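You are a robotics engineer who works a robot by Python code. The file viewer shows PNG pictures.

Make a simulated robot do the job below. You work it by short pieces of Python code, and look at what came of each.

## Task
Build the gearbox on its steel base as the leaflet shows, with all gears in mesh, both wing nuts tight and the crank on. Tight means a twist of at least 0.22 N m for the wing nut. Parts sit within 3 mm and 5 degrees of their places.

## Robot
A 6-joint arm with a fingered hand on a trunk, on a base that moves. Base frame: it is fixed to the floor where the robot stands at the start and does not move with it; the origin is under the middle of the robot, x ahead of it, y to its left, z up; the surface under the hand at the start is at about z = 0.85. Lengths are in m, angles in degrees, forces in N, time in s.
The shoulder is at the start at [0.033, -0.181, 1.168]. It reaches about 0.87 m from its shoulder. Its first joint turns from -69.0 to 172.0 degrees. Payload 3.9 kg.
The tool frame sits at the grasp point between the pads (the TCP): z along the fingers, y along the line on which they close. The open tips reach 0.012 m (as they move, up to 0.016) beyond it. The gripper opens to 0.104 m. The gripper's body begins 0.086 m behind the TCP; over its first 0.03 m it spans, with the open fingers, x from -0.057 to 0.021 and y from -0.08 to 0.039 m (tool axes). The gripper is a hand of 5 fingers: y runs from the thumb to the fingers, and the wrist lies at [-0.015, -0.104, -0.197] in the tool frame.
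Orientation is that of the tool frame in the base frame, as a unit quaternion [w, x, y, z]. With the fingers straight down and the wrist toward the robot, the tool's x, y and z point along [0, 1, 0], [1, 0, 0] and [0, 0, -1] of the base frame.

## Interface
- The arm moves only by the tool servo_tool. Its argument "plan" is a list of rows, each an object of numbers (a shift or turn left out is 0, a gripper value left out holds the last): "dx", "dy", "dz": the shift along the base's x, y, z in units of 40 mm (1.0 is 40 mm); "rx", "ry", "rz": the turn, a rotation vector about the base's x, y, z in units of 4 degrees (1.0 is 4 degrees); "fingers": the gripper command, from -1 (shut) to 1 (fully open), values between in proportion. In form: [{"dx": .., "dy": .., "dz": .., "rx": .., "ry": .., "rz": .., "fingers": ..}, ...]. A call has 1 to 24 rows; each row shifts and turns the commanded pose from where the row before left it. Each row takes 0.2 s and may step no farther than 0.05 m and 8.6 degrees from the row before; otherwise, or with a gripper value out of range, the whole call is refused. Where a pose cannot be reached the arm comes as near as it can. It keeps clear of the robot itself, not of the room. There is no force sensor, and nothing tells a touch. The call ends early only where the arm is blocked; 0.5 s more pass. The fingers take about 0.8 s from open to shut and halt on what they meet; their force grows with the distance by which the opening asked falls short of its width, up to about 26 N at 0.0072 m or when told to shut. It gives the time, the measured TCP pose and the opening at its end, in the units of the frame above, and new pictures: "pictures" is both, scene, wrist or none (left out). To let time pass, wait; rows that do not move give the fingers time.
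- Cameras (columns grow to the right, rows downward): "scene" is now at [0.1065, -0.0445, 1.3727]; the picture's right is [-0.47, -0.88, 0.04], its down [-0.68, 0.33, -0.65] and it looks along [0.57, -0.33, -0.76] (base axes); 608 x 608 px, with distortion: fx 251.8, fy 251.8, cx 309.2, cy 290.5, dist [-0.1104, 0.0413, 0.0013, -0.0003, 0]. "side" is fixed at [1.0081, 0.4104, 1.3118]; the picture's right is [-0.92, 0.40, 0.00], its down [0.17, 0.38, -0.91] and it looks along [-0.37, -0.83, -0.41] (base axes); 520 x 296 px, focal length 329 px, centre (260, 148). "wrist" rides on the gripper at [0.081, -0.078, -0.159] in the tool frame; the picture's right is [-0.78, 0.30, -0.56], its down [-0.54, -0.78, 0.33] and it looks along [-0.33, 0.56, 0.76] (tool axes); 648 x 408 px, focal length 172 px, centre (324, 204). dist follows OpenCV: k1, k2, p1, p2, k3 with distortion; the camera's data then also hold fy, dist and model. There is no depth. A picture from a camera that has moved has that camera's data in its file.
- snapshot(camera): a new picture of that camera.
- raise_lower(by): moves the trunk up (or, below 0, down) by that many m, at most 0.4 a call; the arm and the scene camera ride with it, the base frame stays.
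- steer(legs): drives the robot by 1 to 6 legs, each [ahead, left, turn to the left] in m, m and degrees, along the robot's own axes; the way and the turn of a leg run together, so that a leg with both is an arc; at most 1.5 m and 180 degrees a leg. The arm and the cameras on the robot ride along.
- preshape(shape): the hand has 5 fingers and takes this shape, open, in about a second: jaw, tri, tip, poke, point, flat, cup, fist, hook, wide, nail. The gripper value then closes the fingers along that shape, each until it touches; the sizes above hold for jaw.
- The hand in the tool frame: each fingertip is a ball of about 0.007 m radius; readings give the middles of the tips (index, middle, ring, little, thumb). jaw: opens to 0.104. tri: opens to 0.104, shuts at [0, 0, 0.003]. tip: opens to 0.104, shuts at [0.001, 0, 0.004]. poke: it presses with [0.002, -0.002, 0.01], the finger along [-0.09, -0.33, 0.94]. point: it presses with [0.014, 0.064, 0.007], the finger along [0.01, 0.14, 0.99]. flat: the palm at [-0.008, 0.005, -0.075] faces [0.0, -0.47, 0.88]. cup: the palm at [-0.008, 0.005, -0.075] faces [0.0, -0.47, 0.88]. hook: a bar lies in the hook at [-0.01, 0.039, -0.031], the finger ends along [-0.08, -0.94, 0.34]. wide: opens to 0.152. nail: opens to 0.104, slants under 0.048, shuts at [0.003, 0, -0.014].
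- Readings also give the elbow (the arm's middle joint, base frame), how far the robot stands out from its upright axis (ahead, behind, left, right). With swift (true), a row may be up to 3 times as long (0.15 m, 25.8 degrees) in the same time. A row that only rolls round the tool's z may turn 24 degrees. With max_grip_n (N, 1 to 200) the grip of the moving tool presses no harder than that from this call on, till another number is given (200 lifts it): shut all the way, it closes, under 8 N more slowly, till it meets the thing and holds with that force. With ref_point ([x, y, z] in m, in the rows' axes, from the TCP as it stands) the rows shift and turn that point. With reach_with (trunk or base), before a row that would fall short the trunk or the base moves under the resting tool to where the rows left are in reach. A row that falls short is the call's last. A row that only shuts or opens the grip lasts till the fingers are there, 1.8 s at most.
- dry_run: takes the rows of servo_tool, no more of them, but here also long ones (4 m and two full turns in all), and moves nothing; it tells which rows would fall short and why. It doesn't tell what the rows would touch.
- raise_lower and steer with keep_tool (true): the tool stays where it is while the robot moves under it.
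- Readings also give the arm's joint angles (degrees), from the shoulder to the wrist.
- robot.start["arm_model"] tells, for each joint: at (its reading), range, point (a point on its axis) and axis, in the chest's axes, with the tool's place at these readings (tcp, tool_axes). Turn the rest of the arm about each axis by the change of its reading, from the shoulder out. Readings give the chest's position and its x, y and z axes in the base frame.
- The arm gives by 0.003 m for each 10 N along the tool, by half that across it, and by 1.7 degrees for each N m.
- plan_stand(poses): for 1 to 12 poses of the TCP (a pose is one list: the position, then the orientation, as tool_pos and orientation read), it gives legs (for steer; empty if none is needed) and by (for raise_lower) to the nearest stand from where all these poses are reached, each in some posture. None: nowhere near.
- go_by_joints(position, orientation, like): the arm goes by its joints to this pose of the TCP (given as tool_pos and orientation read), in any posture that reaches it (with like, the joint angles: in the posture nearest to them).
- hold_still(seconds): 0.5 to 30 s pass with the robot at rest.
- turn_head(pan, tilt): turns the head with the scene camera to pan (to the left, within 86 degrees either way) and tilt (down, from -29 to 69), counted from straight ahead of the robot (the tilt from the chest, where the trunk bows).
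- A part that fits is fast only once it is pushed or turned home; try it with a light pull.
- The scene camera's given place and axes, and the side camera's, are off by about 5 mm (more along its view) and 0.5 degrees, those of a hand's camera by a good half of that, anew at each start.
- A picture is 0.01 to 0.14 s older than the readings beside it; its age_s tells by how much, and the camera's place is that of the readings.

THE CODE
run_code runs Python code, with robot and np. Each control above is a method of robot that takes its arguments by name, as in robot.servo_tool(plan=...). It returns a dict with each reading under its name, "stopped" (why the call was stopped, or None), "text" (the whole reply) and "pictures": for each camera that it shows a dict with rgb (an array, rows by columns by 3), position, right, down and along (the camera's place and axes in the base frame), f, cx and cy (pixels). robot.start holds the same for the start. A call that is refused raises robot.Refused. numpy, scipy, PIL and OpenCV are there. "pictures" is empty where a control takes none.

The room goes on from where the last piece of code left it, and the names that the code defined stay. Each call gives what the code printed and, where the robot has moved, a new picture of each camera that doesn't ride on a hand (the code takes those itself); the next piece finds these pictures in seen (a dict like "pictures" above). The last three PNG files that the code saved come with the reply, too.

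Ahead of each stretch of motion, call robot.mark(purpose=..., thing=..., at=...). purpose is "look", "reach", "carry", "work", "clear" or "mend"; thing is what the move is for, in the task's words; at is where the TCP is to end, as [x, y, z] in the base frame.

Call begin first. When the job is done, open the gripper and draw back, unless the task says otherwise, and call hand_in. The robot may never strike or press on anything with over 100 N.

Request:
begin()

```text
The code runs in /workdir/runs/start0.
time: 0.0
tool_pos: [0.3597, -0.3595, 1.1954]
orientation: [0.001, 0.707, 0.707, 0.0]
width: 0.1038
shape: jaw
fingertips: [[0.0062, 0.0578, 0.0022], [-0.0116, 0.0594, 0.0042], [-0.0278, 0.0593, -0.0004], [-0.0423, 0.0574, -0.0187], [-0.0005, -0.0596, 0.0015]]
joint angles: [43.0, 106.8, 0.0, 132.6, 103.0, -79.6, 41.1]
elbow: [-0.0023, -0.4988, 1.2623]
trunk travel left (down, up): [-0.275, 0.182]
robot x, y, heading: [-0.0003, -0.0019, 0.0]
stands out: [0.436, 0.284, 0.284, 0.58]
chest position: [-0.0058, -0.004, 1.1703]
chest axes: [[0.9961, 0.0003, -0.0884], [0.0, 1.0, 0.0037], [0.0884, -0.0037, 0.9961]]
head pan, tilt: [-27.9, 44.6]
at 0 s; pictures: scene, side
```

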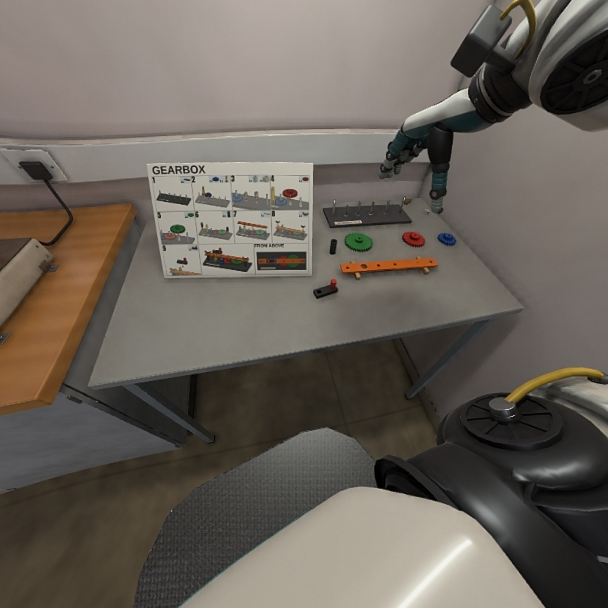

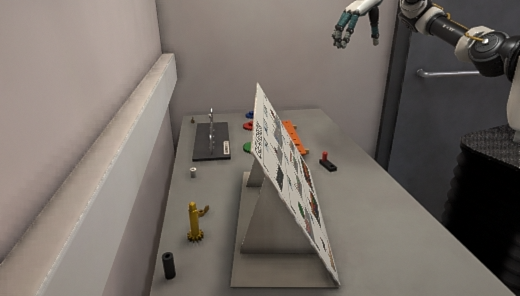

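```python
import numpy as np, cv2, json
from PIL import Image
print(robot.start.keys())
for k,v in robot.start.items():
    if k not in('pictures','text'): print(k,v)
for k,p in robot.start['pictures'].items():
    print(k,{a:b for a,b in p.items() if a!='rgb'})
def crop(p,box,s,name):
    im=p['rgb'] if isinstance(p,dict) else p
    x0,y0,x1,y1=box
    c=cv2.resize(im[y0:y1,x0:x1],None,fx=s,fy=s,interpolation=cv2.INTER_CUBIC)
    Image.fromarray(c).save(name)
S0=robot.start['pictures']['scene']; D0=robot.start['pictures']['side']
crop(S0,(140,155,325,285),7,'a.png')
crop(S0,(300,180,480,310),7,'b.png')
w=robot.snapshot(camera='wrist')
W0=w['pictures']['wrist']
crop(W0,(0,0,648,408),2,'c.png')
print({a:b for a,b in W0.items() if a!='rgb'})
```

```text
dict_keys(['stopped', 'text', 'time', 'tool_pos', 'orientation', 'width', 'shape', 'fingertips', 'joint angles', 'elbow', 'trunk travel left (down, up)', 'robot x, y, heading', 'stands out', 'chest position', 'chest axes', 'head pan, tilt', 'pictures', 'arm_model'])
stopped None
time 0.0
tool_pos [0.3597, -0.3595, 1.1954]
orientation [0.001, 0.707, 0.707, 0.0]
width 0.1038
shape jaw
fingertips [[0.0062, 0.0578, 0.0022], [-0.0116, 0.0594, 0.0042], [-0.0278, 0.0593, -0.0004], [-0.0423, 0.0574, -0.0187], [-0.0005, -0.0596, 0.0015]]
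joint angles [43.0, 106.8, 0.0, 132.6, 103.0, -79.6, 41.1]
elbow [-0.0023, -0.4988, 1.2623]
trunk travel left (down, up) [-0.275, 0.182]
robot x, y, heading [-0.0003, -0.0019, 0.0]
stands out [0.436, 0.284, 0.284, 0.58]
chest position [-0.0058, -0.004, 1.1703]
chest axes [[0.9961, 0.0003, -0.0884], [0.0, 1.0, 0.0037], [0.0884, -0.0037, 0.9961]]
head pan, tilt [-27.9, 44.6]
arm_model {'at': [43.02, 106.75, 0.0, 132.59, 103.05, -79.55, 41.11], 'range': [[-66.0, 170.0], [-23.0, 147.0], [0.0, 0.0], [2.0, 144.0], [-164.0, 164.0], [-115.0, 115.0], [-172.0, 172.0]], 'point': [[0.0396, -0.1072, 0.0015], [0.0396, -0.1769, 0.0017], [0.0201, -0.2719, 0.023], [-0.0037, -0.4935, 0.093], [0.0718, -0.4515, 0.1462], [0.2404, -0.3641, 0.2473], [0.2772, -0.3644, 0.2065]], 'axis': [[-0.0003, -1.0, 0.0037], [-0.731, -0.0023, -0.6823], [0.0, 0.0, 0.0], [-0.6533, 0.291, 0.6989], [0.6715, 0.6491, 0.3574], [0.4881, -0.7504, 0.4457], [0.67, -0.005, -0.7423]], 'slides': [False, False, False, False, False, False, False], 'tcp': [0.3618, -0.3504, 0.06], 'tool_axes': [[0.0, 1.0, -0.0068], [0.9961, 0.0006, 0.0883], [0.0883, -0.0068, -0.9961]]}
scene {'position': array([ 0.1065, -0.0445,  1.3727]), 'right': array([-0.4666, -0.8837,  0.0381]), 'down': array([-0.6804,  0.3311, -0.6538]), 'along': array([ 0.5651, -0.331 , -0.7557]), 'f': 251.8, 'cx': 309.2, 'cy': 290.5, 'fy': 251.8, 'dist': array([-0.1104,  0.0413,  0.0013, -0.0003,  0.    ]), 'model': 'radial', 'age_s': 0.128}
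wrist {'position': array([ 0.2809, -0.2776,  1.3534]), 'right': array([ 0.2958, -0.7768,  0.556 ]), 'down': array([-0.7771, -0.5342, -0.3328]), 'along': array([ 0.5555, -0.3336, -0.7616]), 'f': 172.4, 'cx': 324.0, 'cy': 204.0, 'age_s': 0.109}
side {'position': array([1.0081, 0.4104, 1.3118]), 'right': array([-0.9155,  0.4024,  0.    ]), 'down': array([ 0.1663,  0.3784, -0.9106]), 'along': array([-0.3664, -0.8336, -0.4133]), 'f': 329.3, 'cx': 260.0, 'cy': 148.0, 'age_s': 0.118}
{'position': array([ 0.2809, -0.2776,  1.3534]), 'right': array([ 0.2958, -0.7768,  0.556 ]), 'down': array([-0.7771, -0.5342, -0.3328]), 'along': array([ 0.5555, -0.3336, -0.7616]), 'f': 172.4, 'cx': 324.0, 'cy': 204.0, 'age_s': 0.109}
at 0 s; pictures: a.png, b.png, c.png
```

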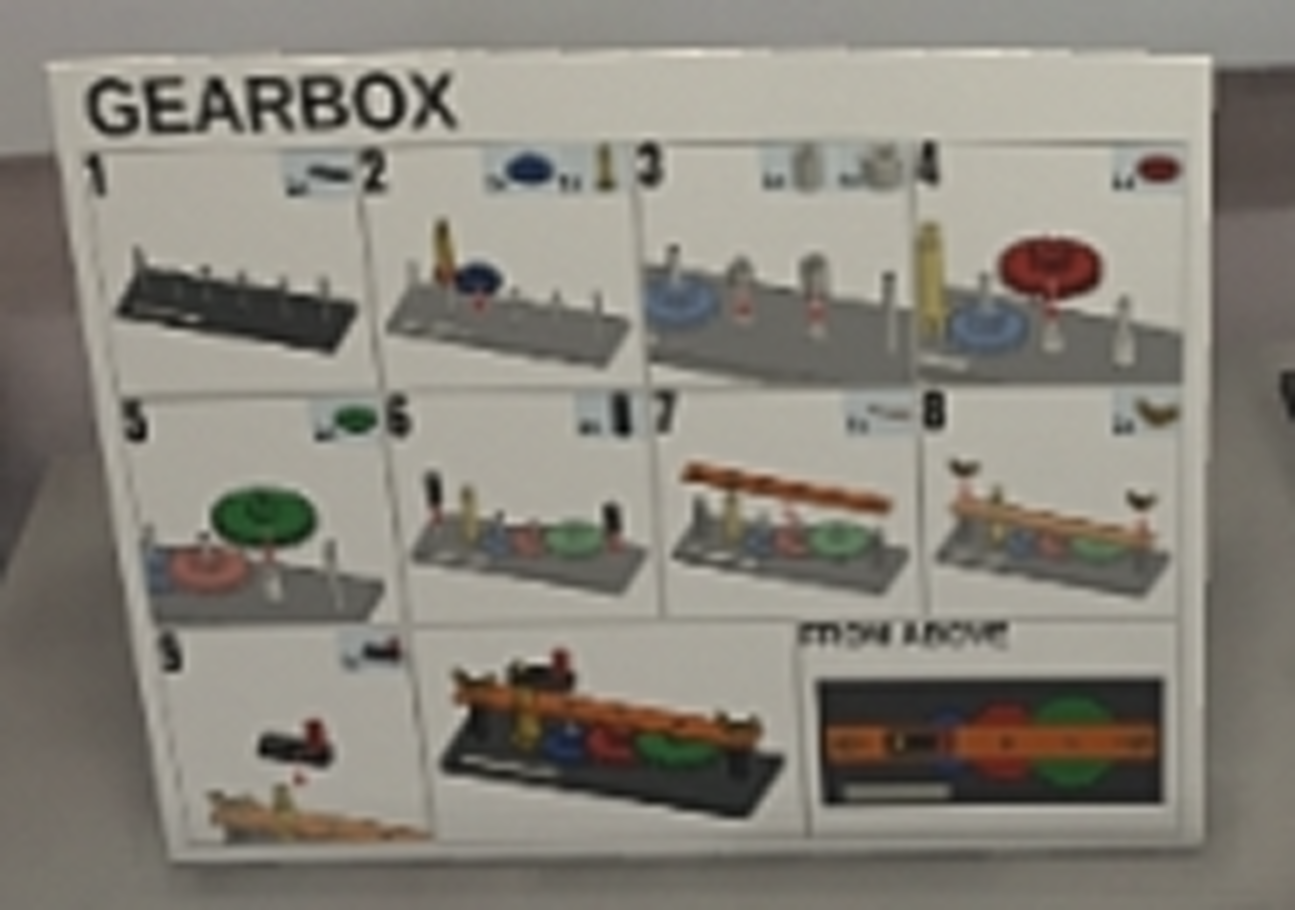

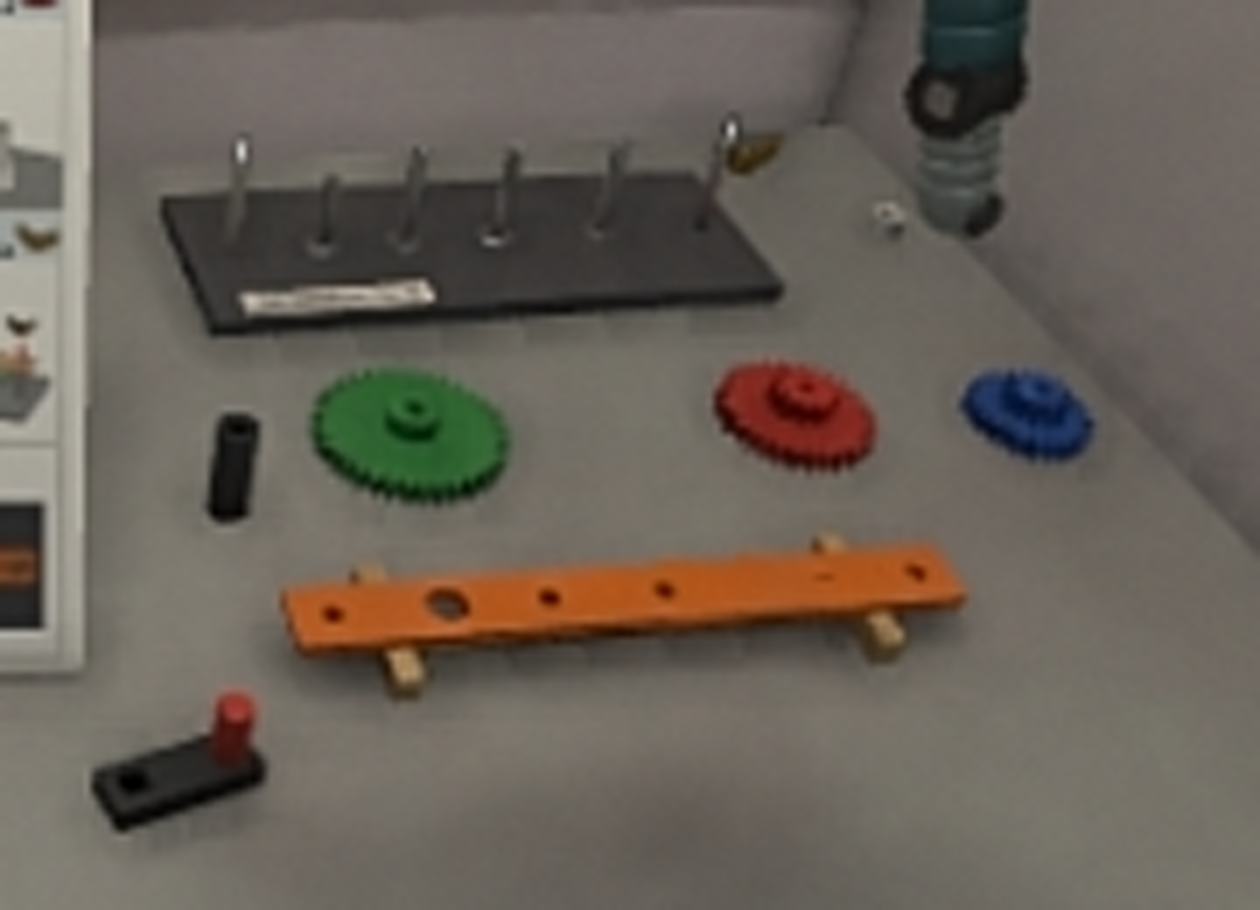

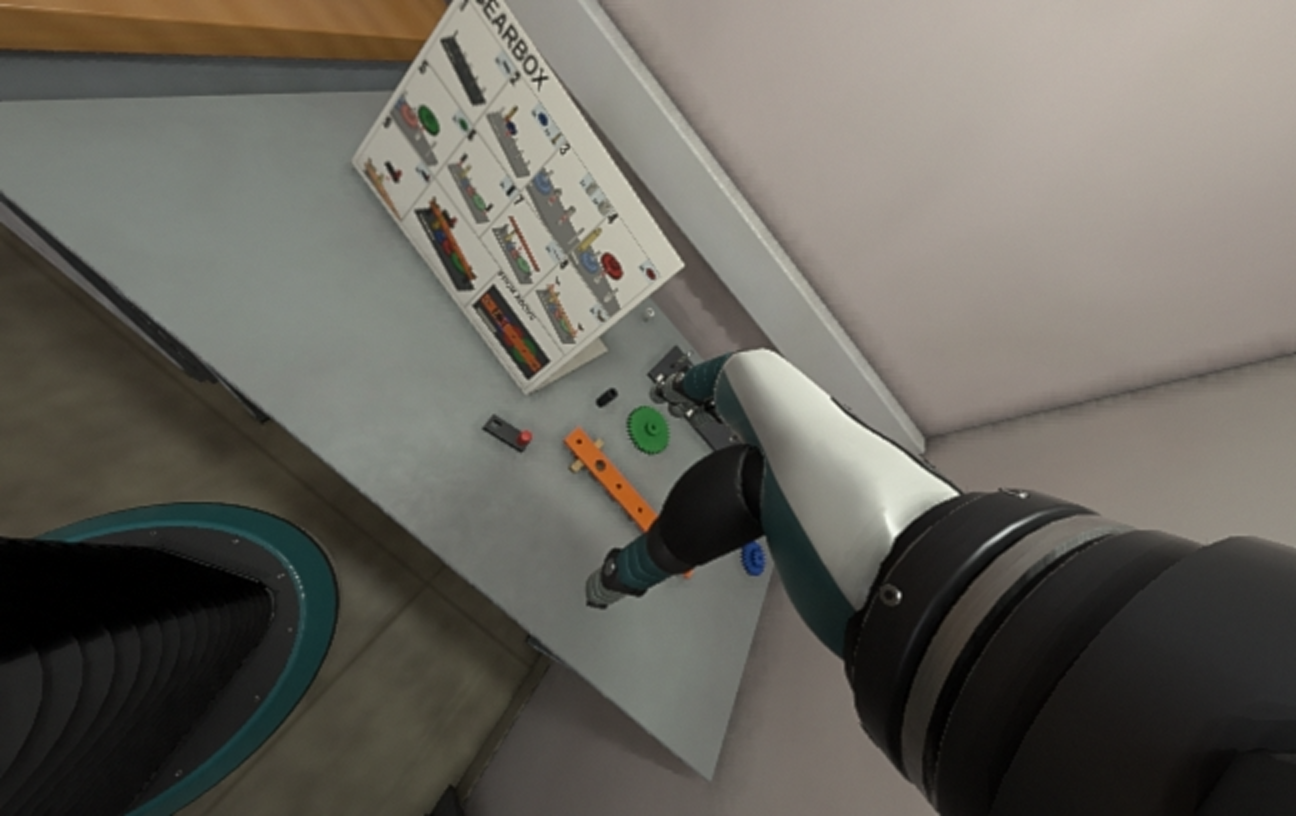

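```python
def avg(cam,n=8):
    acc=None
    for i in range(n):
        p=robot.snapshot(camera=cam)['pictures'][cam]
        acc=p['rgb'].astype(np.float32) if acc is None else acc+p['rgb']
    q=dict(p); q['rgb']=np.clip(acc/n+.5,0,255).astype(np.uint8); q['f32']=acc/n
    return q
SA=avg('scene'); DA=avg('side'); WA=avg('wrist')
def crop(p,box,s,name,gain=1.0,gam=1.0):
    im=p.get('f32',p['rgb']) if isinstance(p,dict) else p
    x0,y0,x1,y1=box
    c=cv2.resize(im[y0:y1,x0:x1].astype(np.float32),None,fx=s,fy=s,interpolation=cv2.INTER_LANCZOS4)
    c=np.clip(c*gain/255,0,1)**gam*255
    Image.fromarray(c.astype(np.uint8)).save(name)
crop(DA,(140,90,350,296),6,'a.png',1.2,0.85)
crop(DA,(175,100,275,190),12,'b.png',1.2,0.85)
crop(WA,(170,0,350,200),6,'c.png',1.1)
print(robot.snapshot(camera='side')['time'])
```

```text
Traceback (most recent call last):
  File "code2", line 19, in <module>
    print(robot.snapshot(camera='side')['time'])
          ~~~~~~~~~~~~~~~~~~~~~~~~~~~~~^^^^^^^^
KeyError: 'time'
at 0 s; pictures: a.png, b.png, c.png
```

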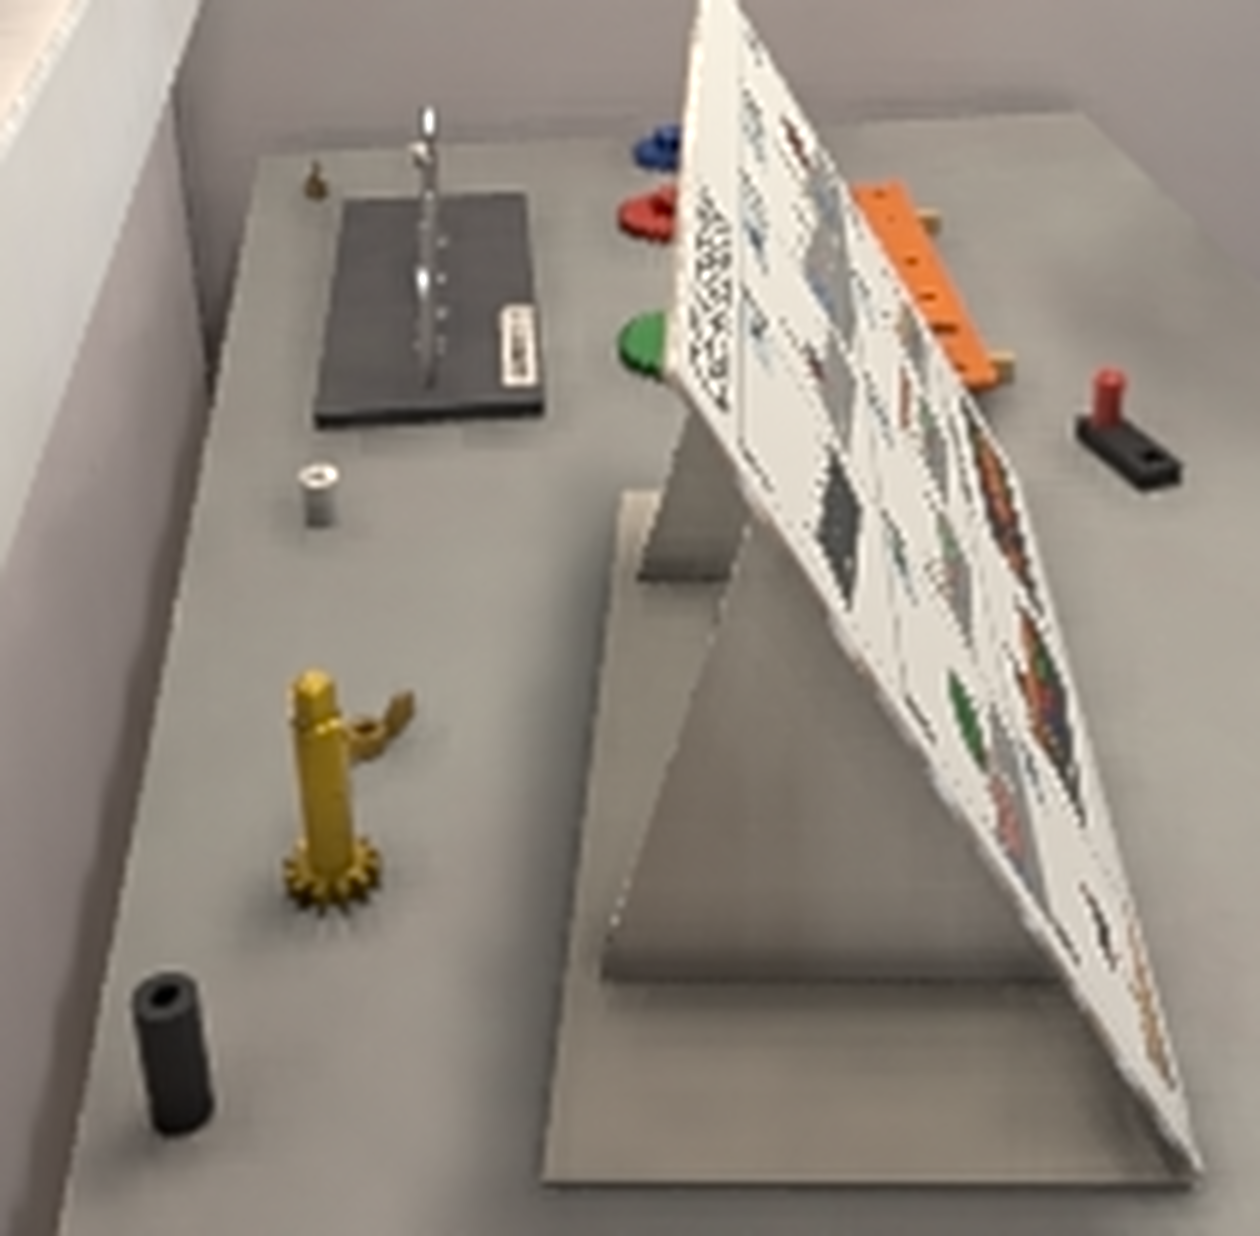

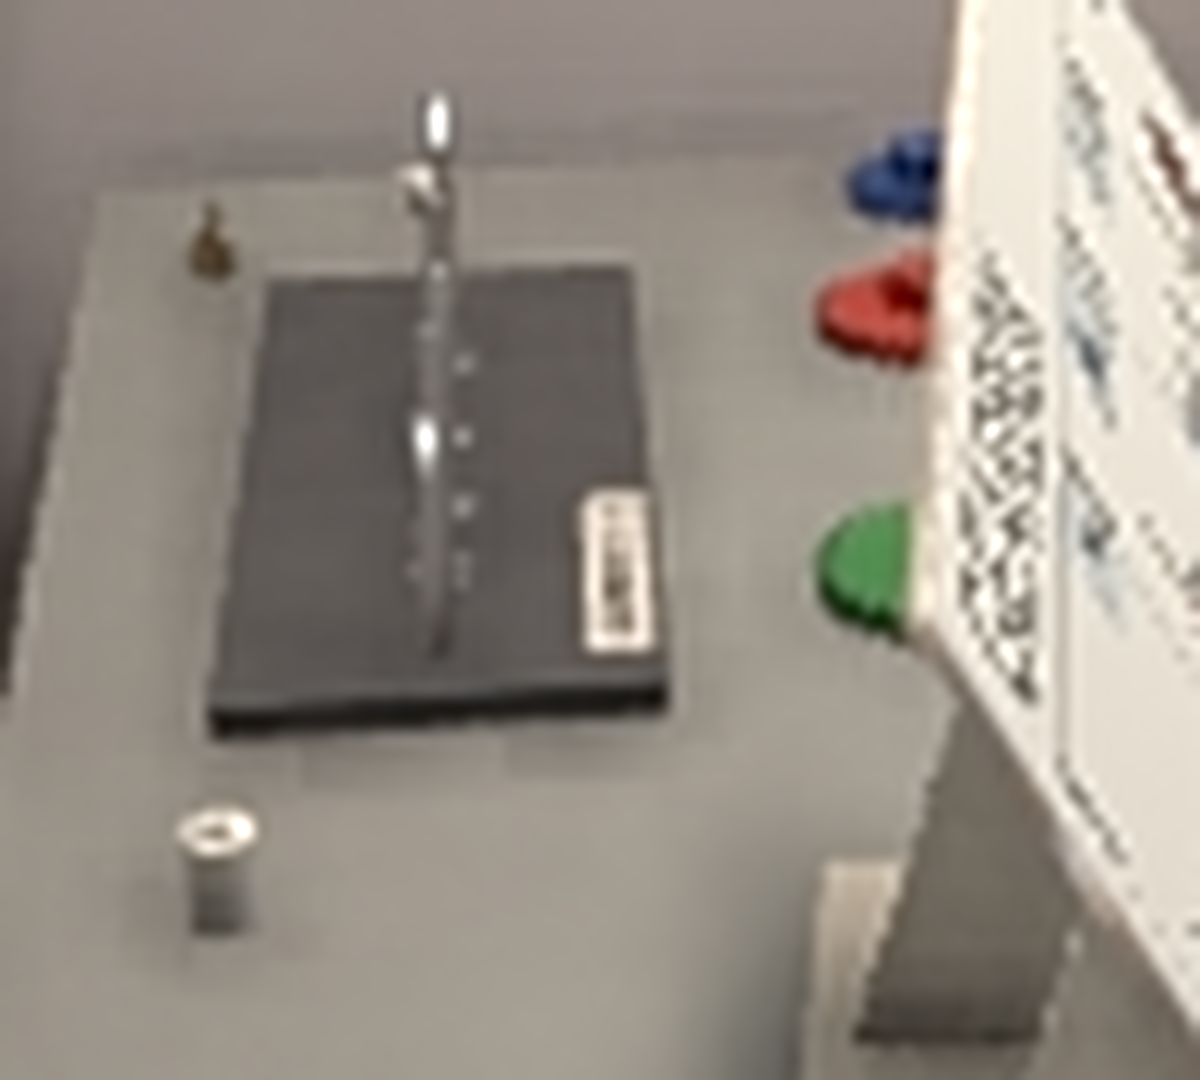

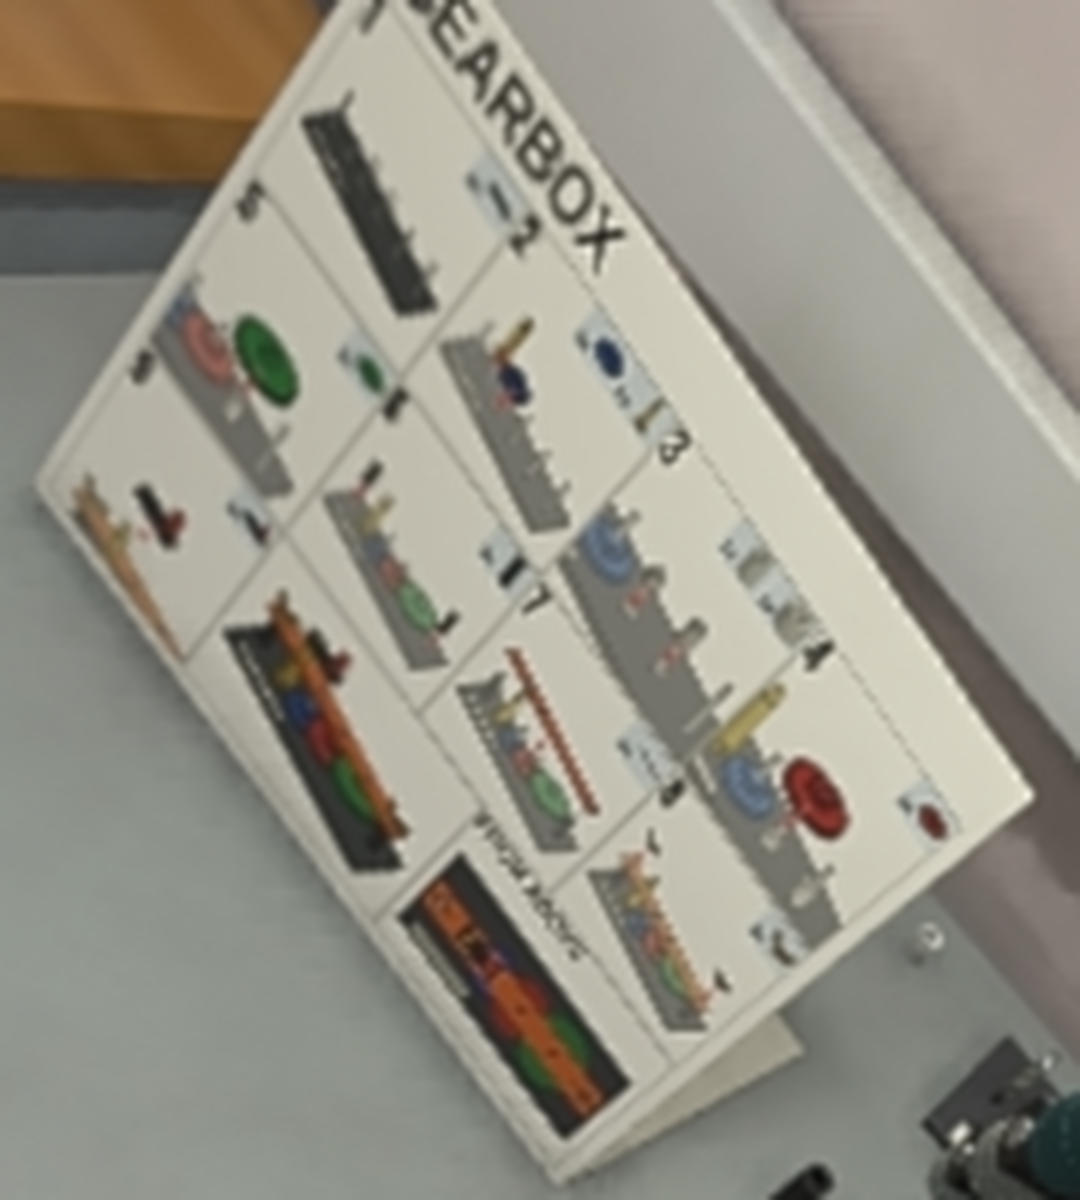

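```python
from scipy.spatial.transform import Rotation as Rot
def camR(p):
    R=np.array([p['right'],p['down'],p['along']],float)
    U,_,Vt=np.linalg.svd(R); return U@Vt
def KK(p): return np.array([[p['f'],0,p['cx']],[0,p.get('fy',p['f']),p['cy']],[0,0,1.]])
def ray(p,uv):
    d=np.array(p.get('dist',np.zeros(5)),float)
    n=cv2.undistortPointsIter(np.array([[uv]],float),KK(p),d,None,None,(cv2.TERM_CRITERIA_COUNT,50,0))[0,0]
    v=camR(p).T@np.array([n[0],n[1],1]); return np.array(p['position'],float),v/np.linalg.norm(v)
def onz(p,uv,z):
    o,v=ray(p,uv); return o+v*(z-o[2])/v[2]
def proj(p,X):
    X=np.atleast_2d(np.array(X,float)); c=(X-np.array(p['position']))@camR(p).T
    d=np.array(p.get('dist',np.zeros(5)),float)
    uv,_=cv2.projectPoints(c,np.zeros(3),np.zeros(3),KK(p),d); return uv[:,0,:].squeeze()
def tri(*obs):
    A=np.zeros((3,3));b=np.zeros(3)
    for p,uv in obs:
        o,v=ray(p,uv);M=np.eye(3)-np.outer(v,v);A+=M;b+=M@o
    X=np.linalg.solve(A,b)
    return X,[np.round(proj(p,X)-uv,1) for p,uv in obs]
np.set_printoptions(precision=4,suppress=True,linewidth=160)
def px(box,s,u,v): return ((u+.5)/s-.5+box[0],(v+.5)/s-.5+box[1])
sb=lambda u,v:px((300,180),7,u,v)
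da=lambda u,v:px((140,90),6,u,v)
db=lambda u,v:px((175,100),12,u,v)
wc=lambda u,v:px((0,0),2,u,v)
print('base FL top',tri((SA,sb(213,326)),(DA,db(667,682))))
print('base BL top',tri((SA,sb(163,200)),(DA,db(208,708))))
print('base FR top',tri((SA,sb(783,288)),(DA,db(633,268))))
print('base BR top',tri((SA,sb(690,175)),(DA,db(268,283))))
print('knob',tri((SA,sb(235,706)),(DA,da(1110,378)),(WA,wc(525,437))))
print('crank hole',tri((SA,sb(132,780)),(DA,da(1150,458)),(WA,wc(498,428))))
print('stud1 top',tri((SA,sb(242,138)),(DA,db(425,415))))
print('stud6 top',tri((SA,sb(732,118)),(DA,db(437,95))))
print('spacer short',tri((SA,sb(887,212)),(DA,db(420,180))))
print('nut',tri((SA,sb(745,162)),(DA,db(212,262))))
for n,uv in dict(sp=(320,520),shaft=(333,885),nut=(368,745),sleeve=(182,1115),lf1=(545,1183),lf2=(1198,1185),lf3=(622,492),tb1=(262,157),tb2=(1080,113),tb3=(60,1230)).items():
    print(n,onz(DA,da(*uv),0.85))
for n,uv in dict(sleeve=(228,508),green=(410,440),red=(795,420),blue=(1028,420),pl1=(332,613),pl6=(916,572)).items():
    print(n,onz(SA,sb(*uv),0.85))
for uv in [(90,386),(523,309),(417,197),(163,279),(312,276)]:
    print(uv,onz(SA,uv,0.85))
print('leaf top R',tri((SA,(313.5,163)),(DA,(258,82)),(WA,wc(684,265))))
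print('leaf top L',tri((SA,(146.5,163.5)),(DA,da(668,370))))
```

```text
base FL top (array([ 0.7209, -0.4738,  0.8624]), [array([ 0.1, -0.2]), array([0.1, 0.2])])
base BL top (array([ 0.8336, -0.5095,  0.8621]), [array([-0. ,  0.1]), array([-0. , -0.1])])
base FR top (array([ 0.628 , -0.7782,  0.8623]), [array([ 0.1, -0.2]), array([0.1, 0.2])])
base BR top (array([ 0.7423, -0.8141,  0.861 ]), [array([ 0.1, -0.4]), array([0.2, 0.4])])
knob (array([ 0.4675, -0.3277,  0.8902]), [array([0.1, 1. ]), array([1.4, 0.3]), array([ 2.2, -1.2])])
crank hole (array([ 0.4697, -0.2894,  0.8643]), [array([1.1, 1.1]), array([0.8, 0.2]), array([ 1.1, -1.7])])
stud1 top (array([ 0.7705, -0.5127,  0.9315]), [array([ 0. , -0.1]), array([0. , 0.1])])
stud6 top (array([ 0.6924, -0.7723,  0.9313]), [array([ 0.2, -0.4]), array([0.2, 0.4])])
spacer short (array([ 0.6663, -0.9009,  0.8599]), [array([ 0.1, -0.3]), array([0.1, 0.3])])
nut (array([ 0.7496, -0.8679,  0.8529]), [array([ 0. , -0.1]), array([0. , 0.1])])
sp [ 0.8524 -0.4195  0.85  ]
shaft [ 0.9094 -0.1571  0.85  ]
nut [ 0.877  -0.2339  0.85  ]
sleeve [ 0.977  -0.0705  0.85  ]
lf1 [ 0.884  -0.0012  0.85  ]
lf2 [0.7092 0.0765 0.85  ]
lf3 [ 0.7109 -0.3877  0.85  ]
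tb1 [ 0.7669 -0.9637  0.85  ]
tb2 [ 0.1691 -0.815   0.85  ]
tb3 [ 1.0163 -0.0409  0.85  ]
sleeve [ 0.6086 -0.4151  0.85  ]
green [ 0.6145 -0.5217  0.85  ]
red [ 0.5469 -0.7135  0.85  ]
blue [ 0.4958 -0.8328  0.85  ]
pl1 [ 0.5299 -0.42    0.85  ]
pl6 [ 0.4363 -0.6853  0.85  ]
(90, 386) [0.4652 0.2666 0.85  ]
(523, 309) [ 0.167  -0.7942  0.85  ]
(417, 197) [ 0.772 -0.957  0.85 ]
(163, 279) [0.7207 0.0845 0.85  ]
(312, 276) [ 0.5429 -0.3066  0.85  ]
leaf top R (array([ 0.6714, -0.3632,  1.1144]), [array([-1.1,  0.8]), array([0.8, 0.5]), array([ 2.1, -0.1])])
leaf top L (array([0.8497, 0.0153, 1.1156]), [array([-0.2,  0.9]), array([-0.7, -1.3])])
at 0 s; pictures: none, as the robot has not moved
```

```python
crop(SA,(0,0,608,608),2.2,'a.png',1.15,0.85)
crop(DA,(0,0,520,296),3,'b.png',1.15,0.8)
crop(WA,(0,0,648,408),2.4,'c.png',1.15,0.8)
```

```text
at 0 s; pictures: a.png, b.png, c.png
```

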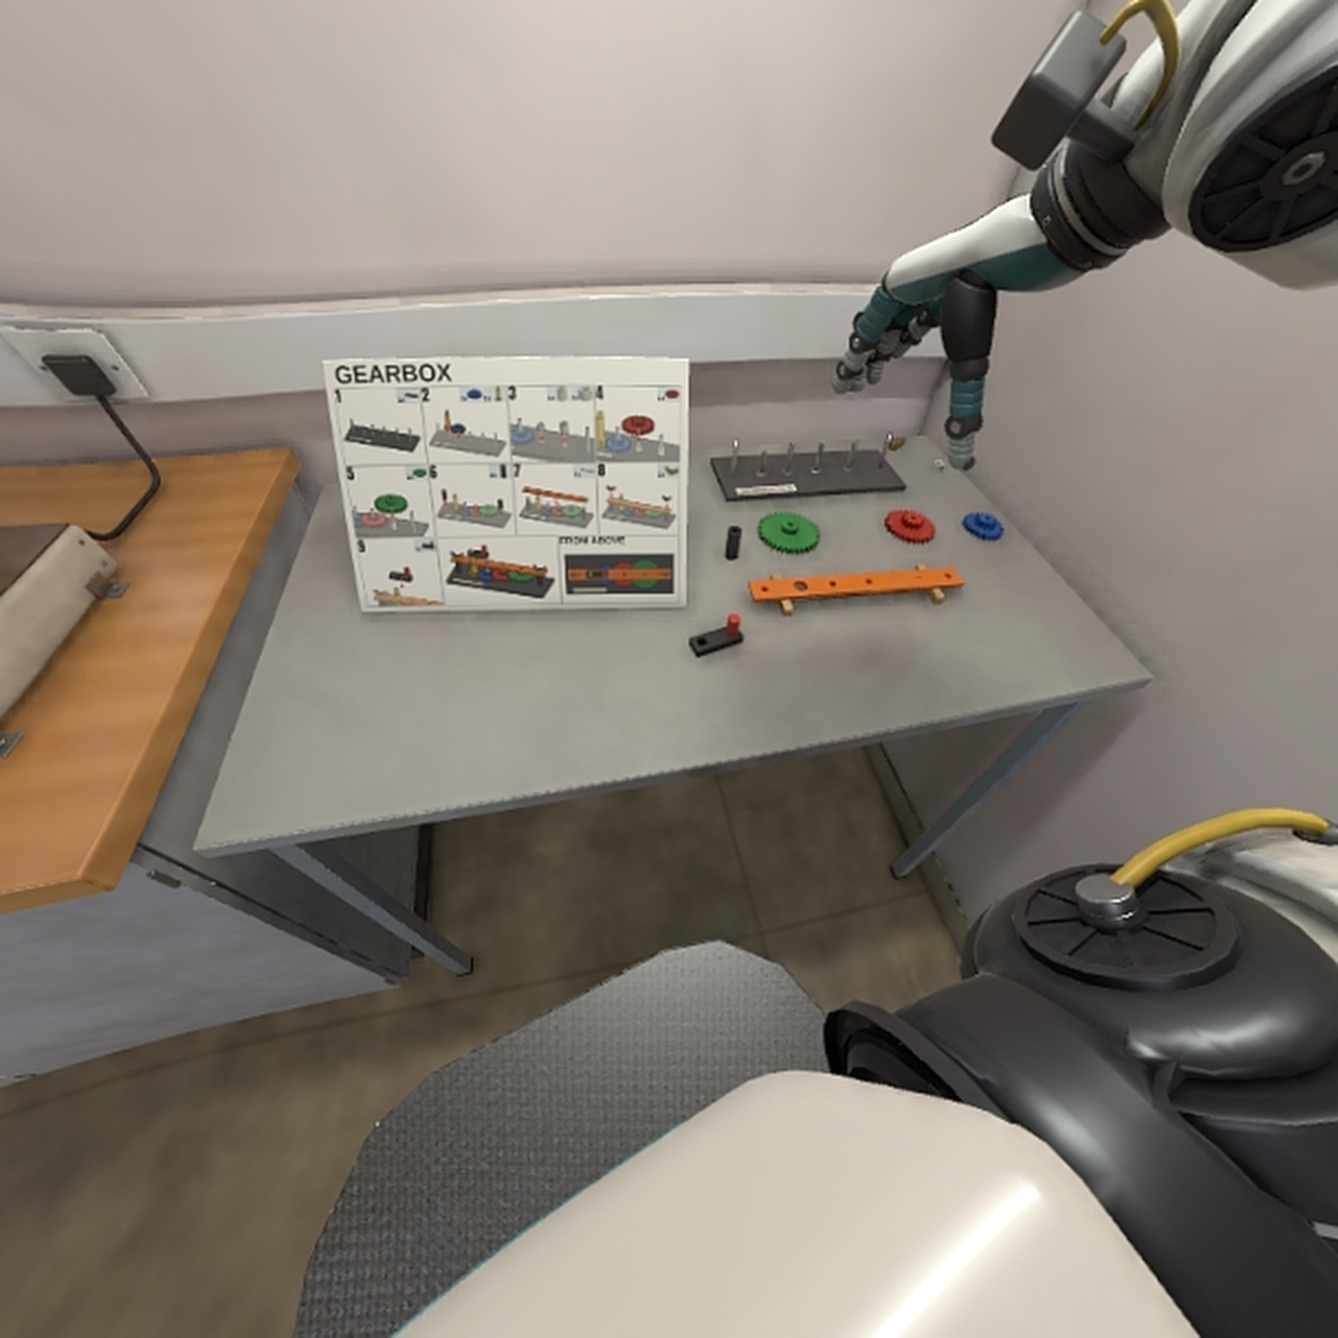

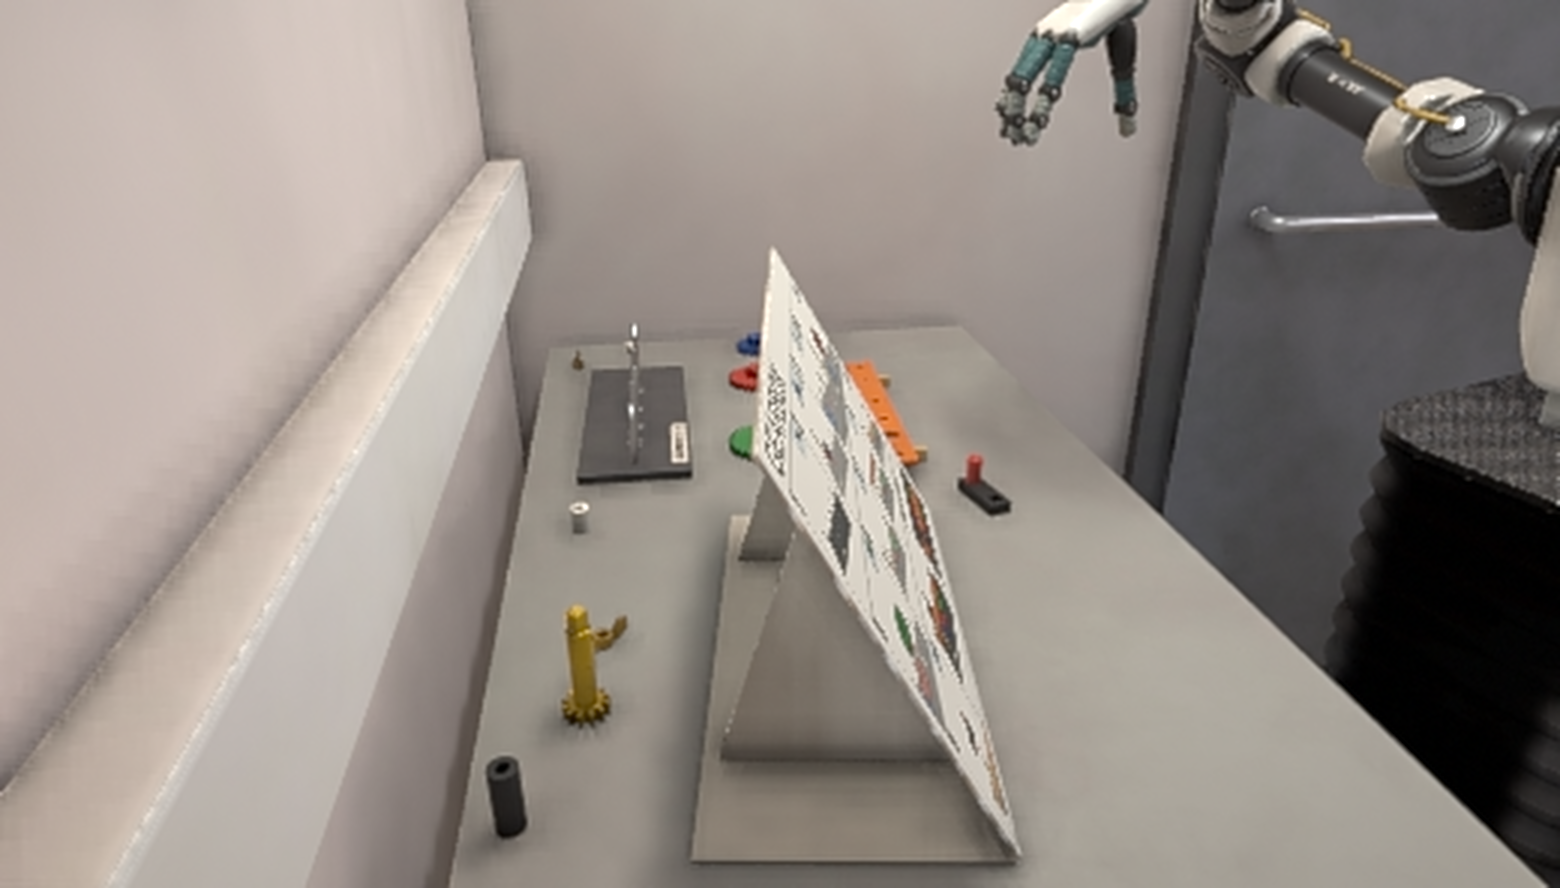

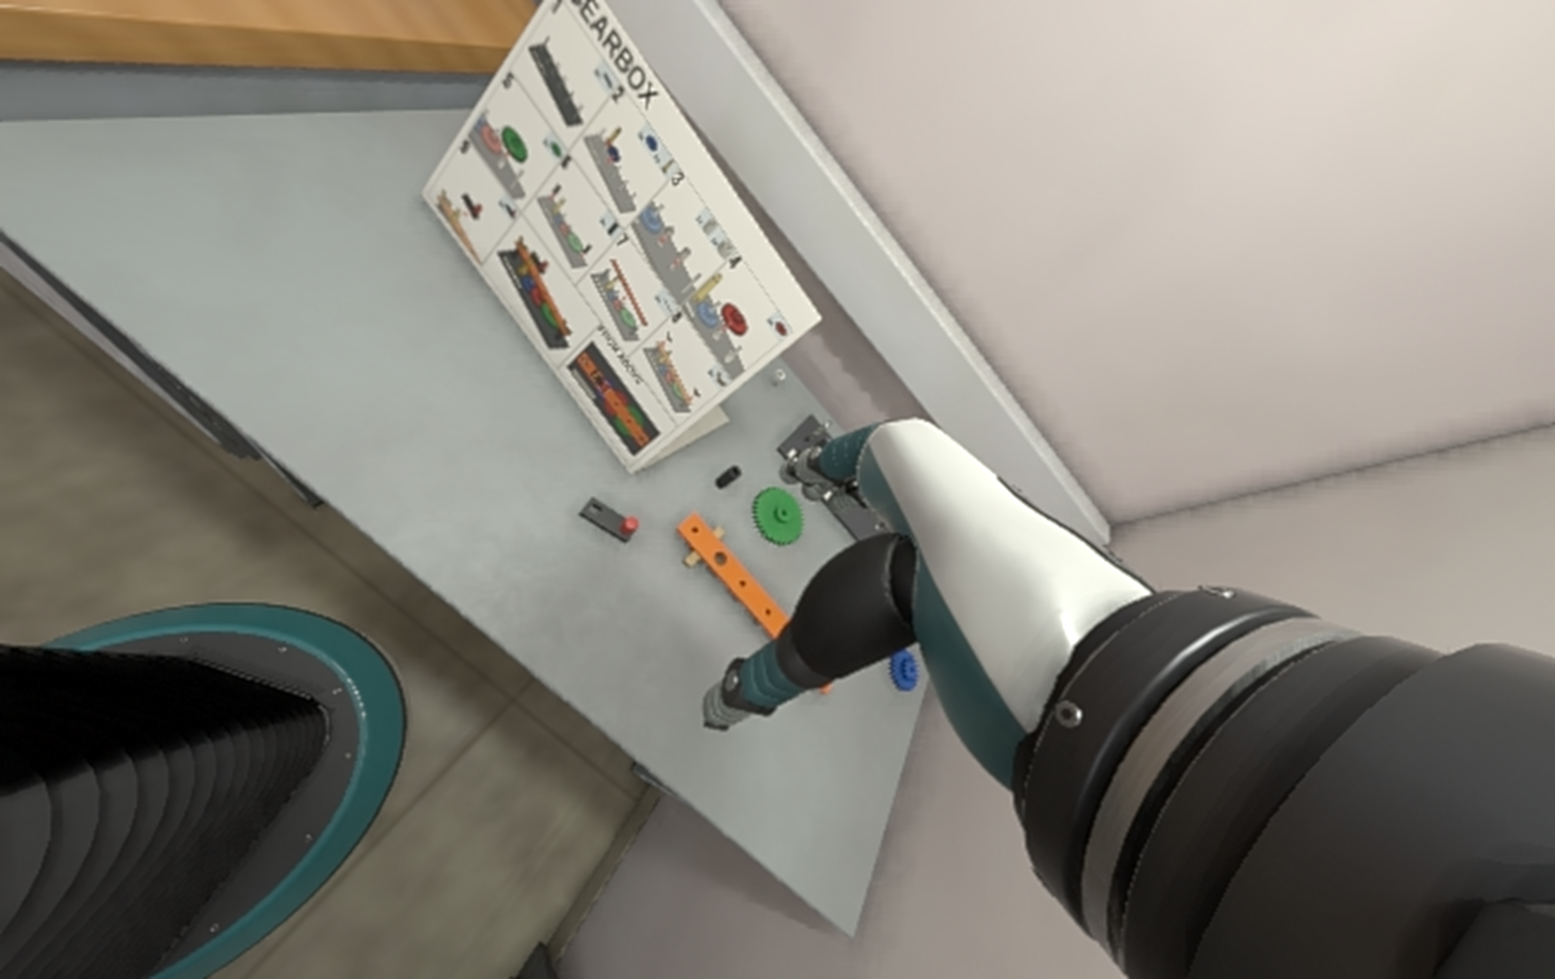

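```python
sf=lambda u,v:px((0,0),2.2,u,v)
df=lambda u,v:px((0,0),3,u,v)
wf=lambda u,v:px((0,0),2.4,u,v)
TH=np.radians(-15.3)
EV=np.array([np.cos(TH),np.sin(TH),0]);EU=np.array([-np.sin(TH),np.cos(TH),0]);EZ=np.array([0,0,1.])
RT=np.array([EV,EU,EZ])
T=lambda X:RT@np.array(X,float)
Ti=lambda X:RT.T@np.array(X,float)
for n,p,uv in [('FL',SA,sf(195,848)),('FR',SA,sf(1152,678)),('BR',SA,sf(918,435)),('FR',DA,df(962,326)),('BR',DA,df(550,348)),('B',DA,df(450,885)),('F',DA,df(1555,885)),('FR',WA,wf(853,935)),('L',SA,sf(325,488)),('L',WA,wf(5,122)),('F',WA,wf(5,230))]:
    print(n,T(onz(p,uv,0.85)))
# duct: lines parallel to u => intersect in (v,z) plane
def line2(obs):
    A=[];b=[]
    for p,uv in obs:
        o,v=ray(p,uv);o=T(o);v=T(v);n=np.array([v[2],-v[0]]);n/=np.linalg.norm(n)
        A.append(n);b.append(n@o[[0,2]])
    return np.linalg.lstsq(np.array(A),np.array(b),rcond=None)[0]
print('duct top front',line2([(SA,sf(600,297)),(DA,df(108,885))]),line2([(SA,sf(800,293)),(DA,df(520,162))]))
print('duct bot front',line2([(SA,sf(750,359)),(DA,df(307,885))]),line2([(SA,sf(250,397)),(DA,df(530,240))]))
print('duct top back',line2([(SA,sf(600,288)),(DA,df(0,795))]),line2([(SA,sf(600,288)),(DA,df(488,160))]))
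X,e=tri((DA,df(488,160)),(WA,wf(1111,527)));print('corner',T(X),e)
print('floor corner', T(onz(SA,sf(960,935),0.0)),T(onz(SA,sf(875,770),0.0)),T(onz(SA,sf(895,875),0.0)),T(onz(SA,sf(468,972),0.0)))
X,e=tri((DA,df(1385,415)),(SA,sf(720,941)));print('column corner',X,e)
for z in (0.85,0.9,0.95):
    print(z,[onz(SA,sf(*uv),z)[:2] for uv in [(295,1320),(320,1220),(378,1125),(425,1078),(665,952),(720,941),(780,965),(825,1012)]])
    print(z,[onz(DA,df(*uv),z)[:2] for uv in [(1385,415),(1385,435),(1420,455),(1558,515),(1440,392),(1520,375)]])
for z in (0.9,0.95,1.0):
    print('wood',z,T(onz(SA,sf(108,888),z)),T(onz(SA,sf(290,448),z)),T(onz(WA,wf(5,30),z)))
print(robot.plan_stand(poses=[[0.909,-0.157,0.91,0.001,0.707,0.707,0.0]]))
print(robot.plan_stand(poses=[[0.977,-0.07,0.88,0.001,0.707,0.707,0.0]]))
print(robot.plan_stand(poses=[[0.75,-0.868,0.86,0.001,0.707,0.707,0.0]]))
```

```text
FL [0.3808 0.3839 0.85  ]
FR [ 0.3738 -0.7263  0.85  ]
BR [ 0.9934 -0.7172  0.85  ]
FR [ 0.3744 -0.7422  0.85  ]
BR [ 0.9951 -0.7284  0.85  ]
B [0.9909 0.2289 0.85  ]
F [0.367  0.3213 0.85  ]
FR [ 0.373  -0.7225  0.85  ]
L [0.99   0.3796 0.85  ]
L [0.4276 0.382  0.85  ]
F [0.3728 0.2911 0.85  ]
duct top front [1.0041 1.1097] [1.0133 1.1059]
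duct bot front [1.0008 1.0077] [1.0085 1.0042]
duct top back [1.0482 1.1095] [1.058  1.1068]
corner [ 1.0546 -0.767   1.1047] [array([0.4, 1.1]), array([ 1.3, -0.4])]
floor corner [ 0.2399 -0.774   0.    ] [ 0.6902 -0.7558  0.    ] [ 0.4077 -0.6814  0.    ] [0.4076 0.3461 0.    ]
column corner [ 0.1642 -0.1264  0.9621] [array([2. , 0.9]), array([ 1.9, -3.2])]
0.85 [array([0.1174, 0.1925]), array([0.1513, 0.1813]), array([0.1813, 0.143 ]), array([0.1933, 0.1072]), array([ 0.1907, -0.0962]), array([ 0.1766, -0.1426]), array([ 0.1357, -0.1784]), array([ 0.0882, -0.1915])]
0.85 [array([-0.1069, -0.307 ]), array([-0.0522, -0.2655]), array([-0.0377, -0.212 ]), array([-0.0305, -0.0635]), array([-0.2413, -0.3315]), array([-0.3993, -0.3303])]
0.9 [array([0.1164, 0.1698]), array([0.147 , 0.1597]), array([0.1741, 0.1251]), array([0.185 , 0.0927]), array([ 0.1827, -0.0913]), array([ 0.1699, -0.1332]), array([ 0.1329, -0.1656]), array([ 0.0899, -0.1774])]
0.9 [array([ 0.0138, -0.2293]), array([ 0.0626, -0.1923]), array([ 0.0755, -0.1447]), array([ 0.0819, -0.0122]), array([-0.106 , -0.2512]), array([-0.247 , -0.2501])]
0.95 [array([0.1154, 0.1471]), array([0.1428, 0.1381]), array([0.167 , 0.1072]), array([0.1767, 0.0782]), array([ 0.1746, -0.0863]), array([ 0.1632, -0.1238]), array([ 0.1301, -0.1527]), array([ 0.0917, -0.1634])]
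0.95 [array([ 0.1345, -0.1516]), array([ 0.1774, -0.1191]), array([ 0.1888, -0.0773]), array([0.1944, 0.0391]), array([ 0.0293, -0.1708]), array([-0.0946, -0.1699])]
wood 0.9 [0.334  0.4027 0.9   ] [1.0435 0.4271 0.9   ] [0.4661 0.4024 0.9   ]
wood 0.95 [0.3107 0.3586 0.95  ] [0.9453 0.3804 0.95  ] [0.4526 0.3367 0.95  ]
wood 1.0 [0.2875 0.3144 1.    ] [0.847  0.3336 1.    ] [0.4392 0.2709 1.    ]
{'stopped': None, 'text': 'legs: [[0.225, 0.0, 0.0]]\nby: -0.1', 'legs': [[0.225, 0.0, 0.0]], 'by': -0.1, 'pictures': {}}
{'stopped': None, 'text': 'legs: [[0.225, 0.0, 0.0], [0.0, 0.0, 30.0]]\nby: -0.1', 'legs': [[0.225, 0.0, 0.0], [0.0, 0.0, 30.0]], 'by': -0.1, 'pictures': {}}
{'stopped': None, 'text': 'legs: [[0.15, -0.45, 0.0]]\nby: -0.1', 'legs': [[0.15, -0.45, 0.0]], 'by': -0.1, 'pictures': {}}
at 0 s; pictures: scene, side
```

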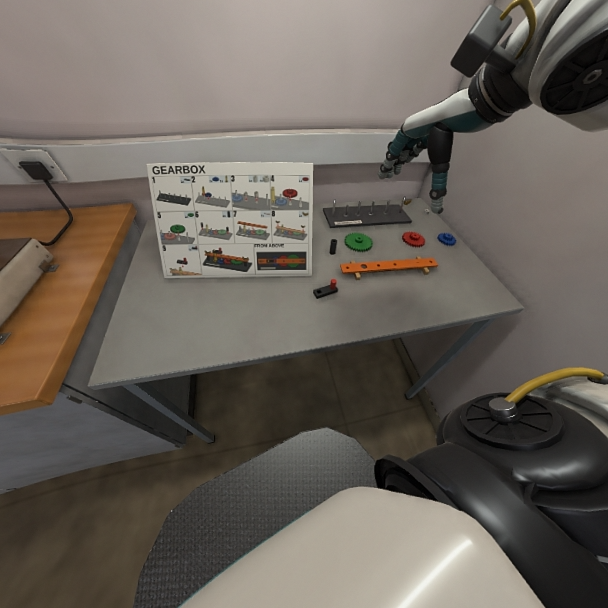

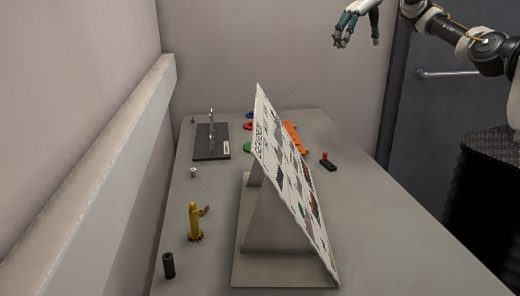

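```python
AM=robot.start['arm_model']
Q0=np.array(AM['at']);QR=np.array(AM['range']);JP=np.array(AM['point']);JA=np.array(AM['axis'])
JI=[0,1,3,4,5,6]
for i in JI: JA[i]/=np.linalg.norm(JA[i])
def orth(R):
    U,_,Vt=np.linalg.svd(R);return U@Vt
TCP0=np.array(AM['tcp']);TR0=orth(np.array(AM['tool_axes']).T)
def q2R(q): return Rot.from_quat([q[1],q[2],q[3],q[0]]).as_matrix()
def R2q(R):
    q=Rot.from_matrix(R).as_quat(); return [float(q[3]),float(q[0]),float(q[1]),float(q[2])]
def rodr(a,t):
    K=np.array([[0,-a[2],a[1]],[a[2],0,-a[0]],[-a[1],a[0],0]]);return np.eye(3)+np.sin(t)*K+(1-np.cos(t))*K@K
def fk(q,chest):
    R,p=chest[1].copy(),chest[0].copy();fr={};pts={};ax={}
    for i in JI:
        pts[i]=R@JP[i]+p;ax[i]=R@JA[i]
        Ri=rodr(JA[i],np.radians(q[i]-Q0[i]))
        p=p+R@(JP[i]-Ri@JP[i]);R=R@Ri;fr[i]=(R,p)
    return R@TCP0+p,R@TR0,pts,ax,fr
def chest_of(r): return np.array(r['chest position']),orth(np.array(r['chest axes']).T)
CH0=chest_of(robot.start)
p,R,pts,ax,fr=fk(robot.start['joint angles'],CH0)
print(p,R2q(R),pts)
WC=JP[5]-JA[5]*((JP[5]-JP[4])@JA[5])
def spheres(q,chest,f=None):
    p,R,pts,ax,fr=fk(q,chest) if f is None else f
    wc_=fr[4][0]@WC+fr[4][1]
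    S=[]
    def seg(a,b,r,n):
        for t in np.linspace(0,1,n): S.append([*(a+(b-a)*t),r])
    seg(pts[1],pts[3],0.055,6)
    S.append([*pts[3],0.07])
    seg(pts[3],wc_,0.048,8)
    seg(wc_,pts[5],0.048,3)
    seg(pts[5],pts[5]+ax[6]*0.085,0.036,4)
    return np.array(S),p,R
def hand_sph(open_=0.05):
    H=[[0.089,-0.091,-0.175,0.032],[0.05,-0.075,-0.16,0.02]]
    for x in (0.004,-0.018,-0.04):
        H+= [[x,-0.025,-0.105,0.022],[x,0.0,-0.09,0.02],[x,0.025,-0.072,0.016]]
    o=open_/2+0.007
    for x in (0.006,-0.011,-0.028,-0.043):
        H+=[[x,0.03+o*0.5,-0.04,0.011],[x,0.012+o*0.85,-0.018,0.009]]
    H+=[[0.006,o,0.003,0.008],[-0.011,o,0.003,0.008],[0,-o,0.002,0.008],[0,-o*0.8-0.01,-0.025,0.011],[0,-o*0.4-0.022,-0.055,0.015],[0,-0.035,-0.08,0.017]]
    return np.array(H)
def allsph(q,chest,open_=0.05):
    S,p,R=spheres(q,chest);H=hand_sph(open_).copy();H[:,:3]=H[:,:3]@R.T+p
    return np.vstack([S,H])
def overlay(pic,S,s,name):
    im=cv2.resize(pic['rgb'],None,fx=s,fy=s,interpolation=cv2.INTER_CUBIC)
    for x in S:
        d=(x[:3]-pic['position'])@pic['along']
        if d<0.05: continue
        if np.linalg.norm(x[:3]-pic['position'])>2.2*d: continue
        uv=proj(pic,x[:3]);cv2.circle(im,(int((uv[0]+.5)*s),int((uv[1]+.5)*s)),int(x[3]/d*pic['f']*s),(255,0,0),1)
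    Image.fromarray(im).save(name)
S=allsph(robot.start['joint angles'],CH0,0.104)
overlay(SA,S,2,'a.png');overlay(DA,S,3,'b.png')
ft=np.array(robot.start['fingertips'])@R.T+p
overlay(WA,np.c_[ft,np.full(5,0.007)],2.4,'c.png')
```

```text
[ 0.3597 -0.3549  1.1968] [0.0015751459890548383, 0.707205827365625, 0.7070031572632545, -0.0019930566988435113] {0: array([ 0.0338, -0.1112,  1.1679]), 1: array([ 0.0338, -0.1809,  1.1678]), 3: array([-0.0014, -0.4978,  1.2617]), 4: array([ 0.0785, -0.4559,  1.3081]), 5: array([ 0.2555, -0.3688,  1.3941]), 6: array([ 0.2885, -0.3691,  1.3502])}
at 0 s; pictures: a.png, b.png, c.png
```

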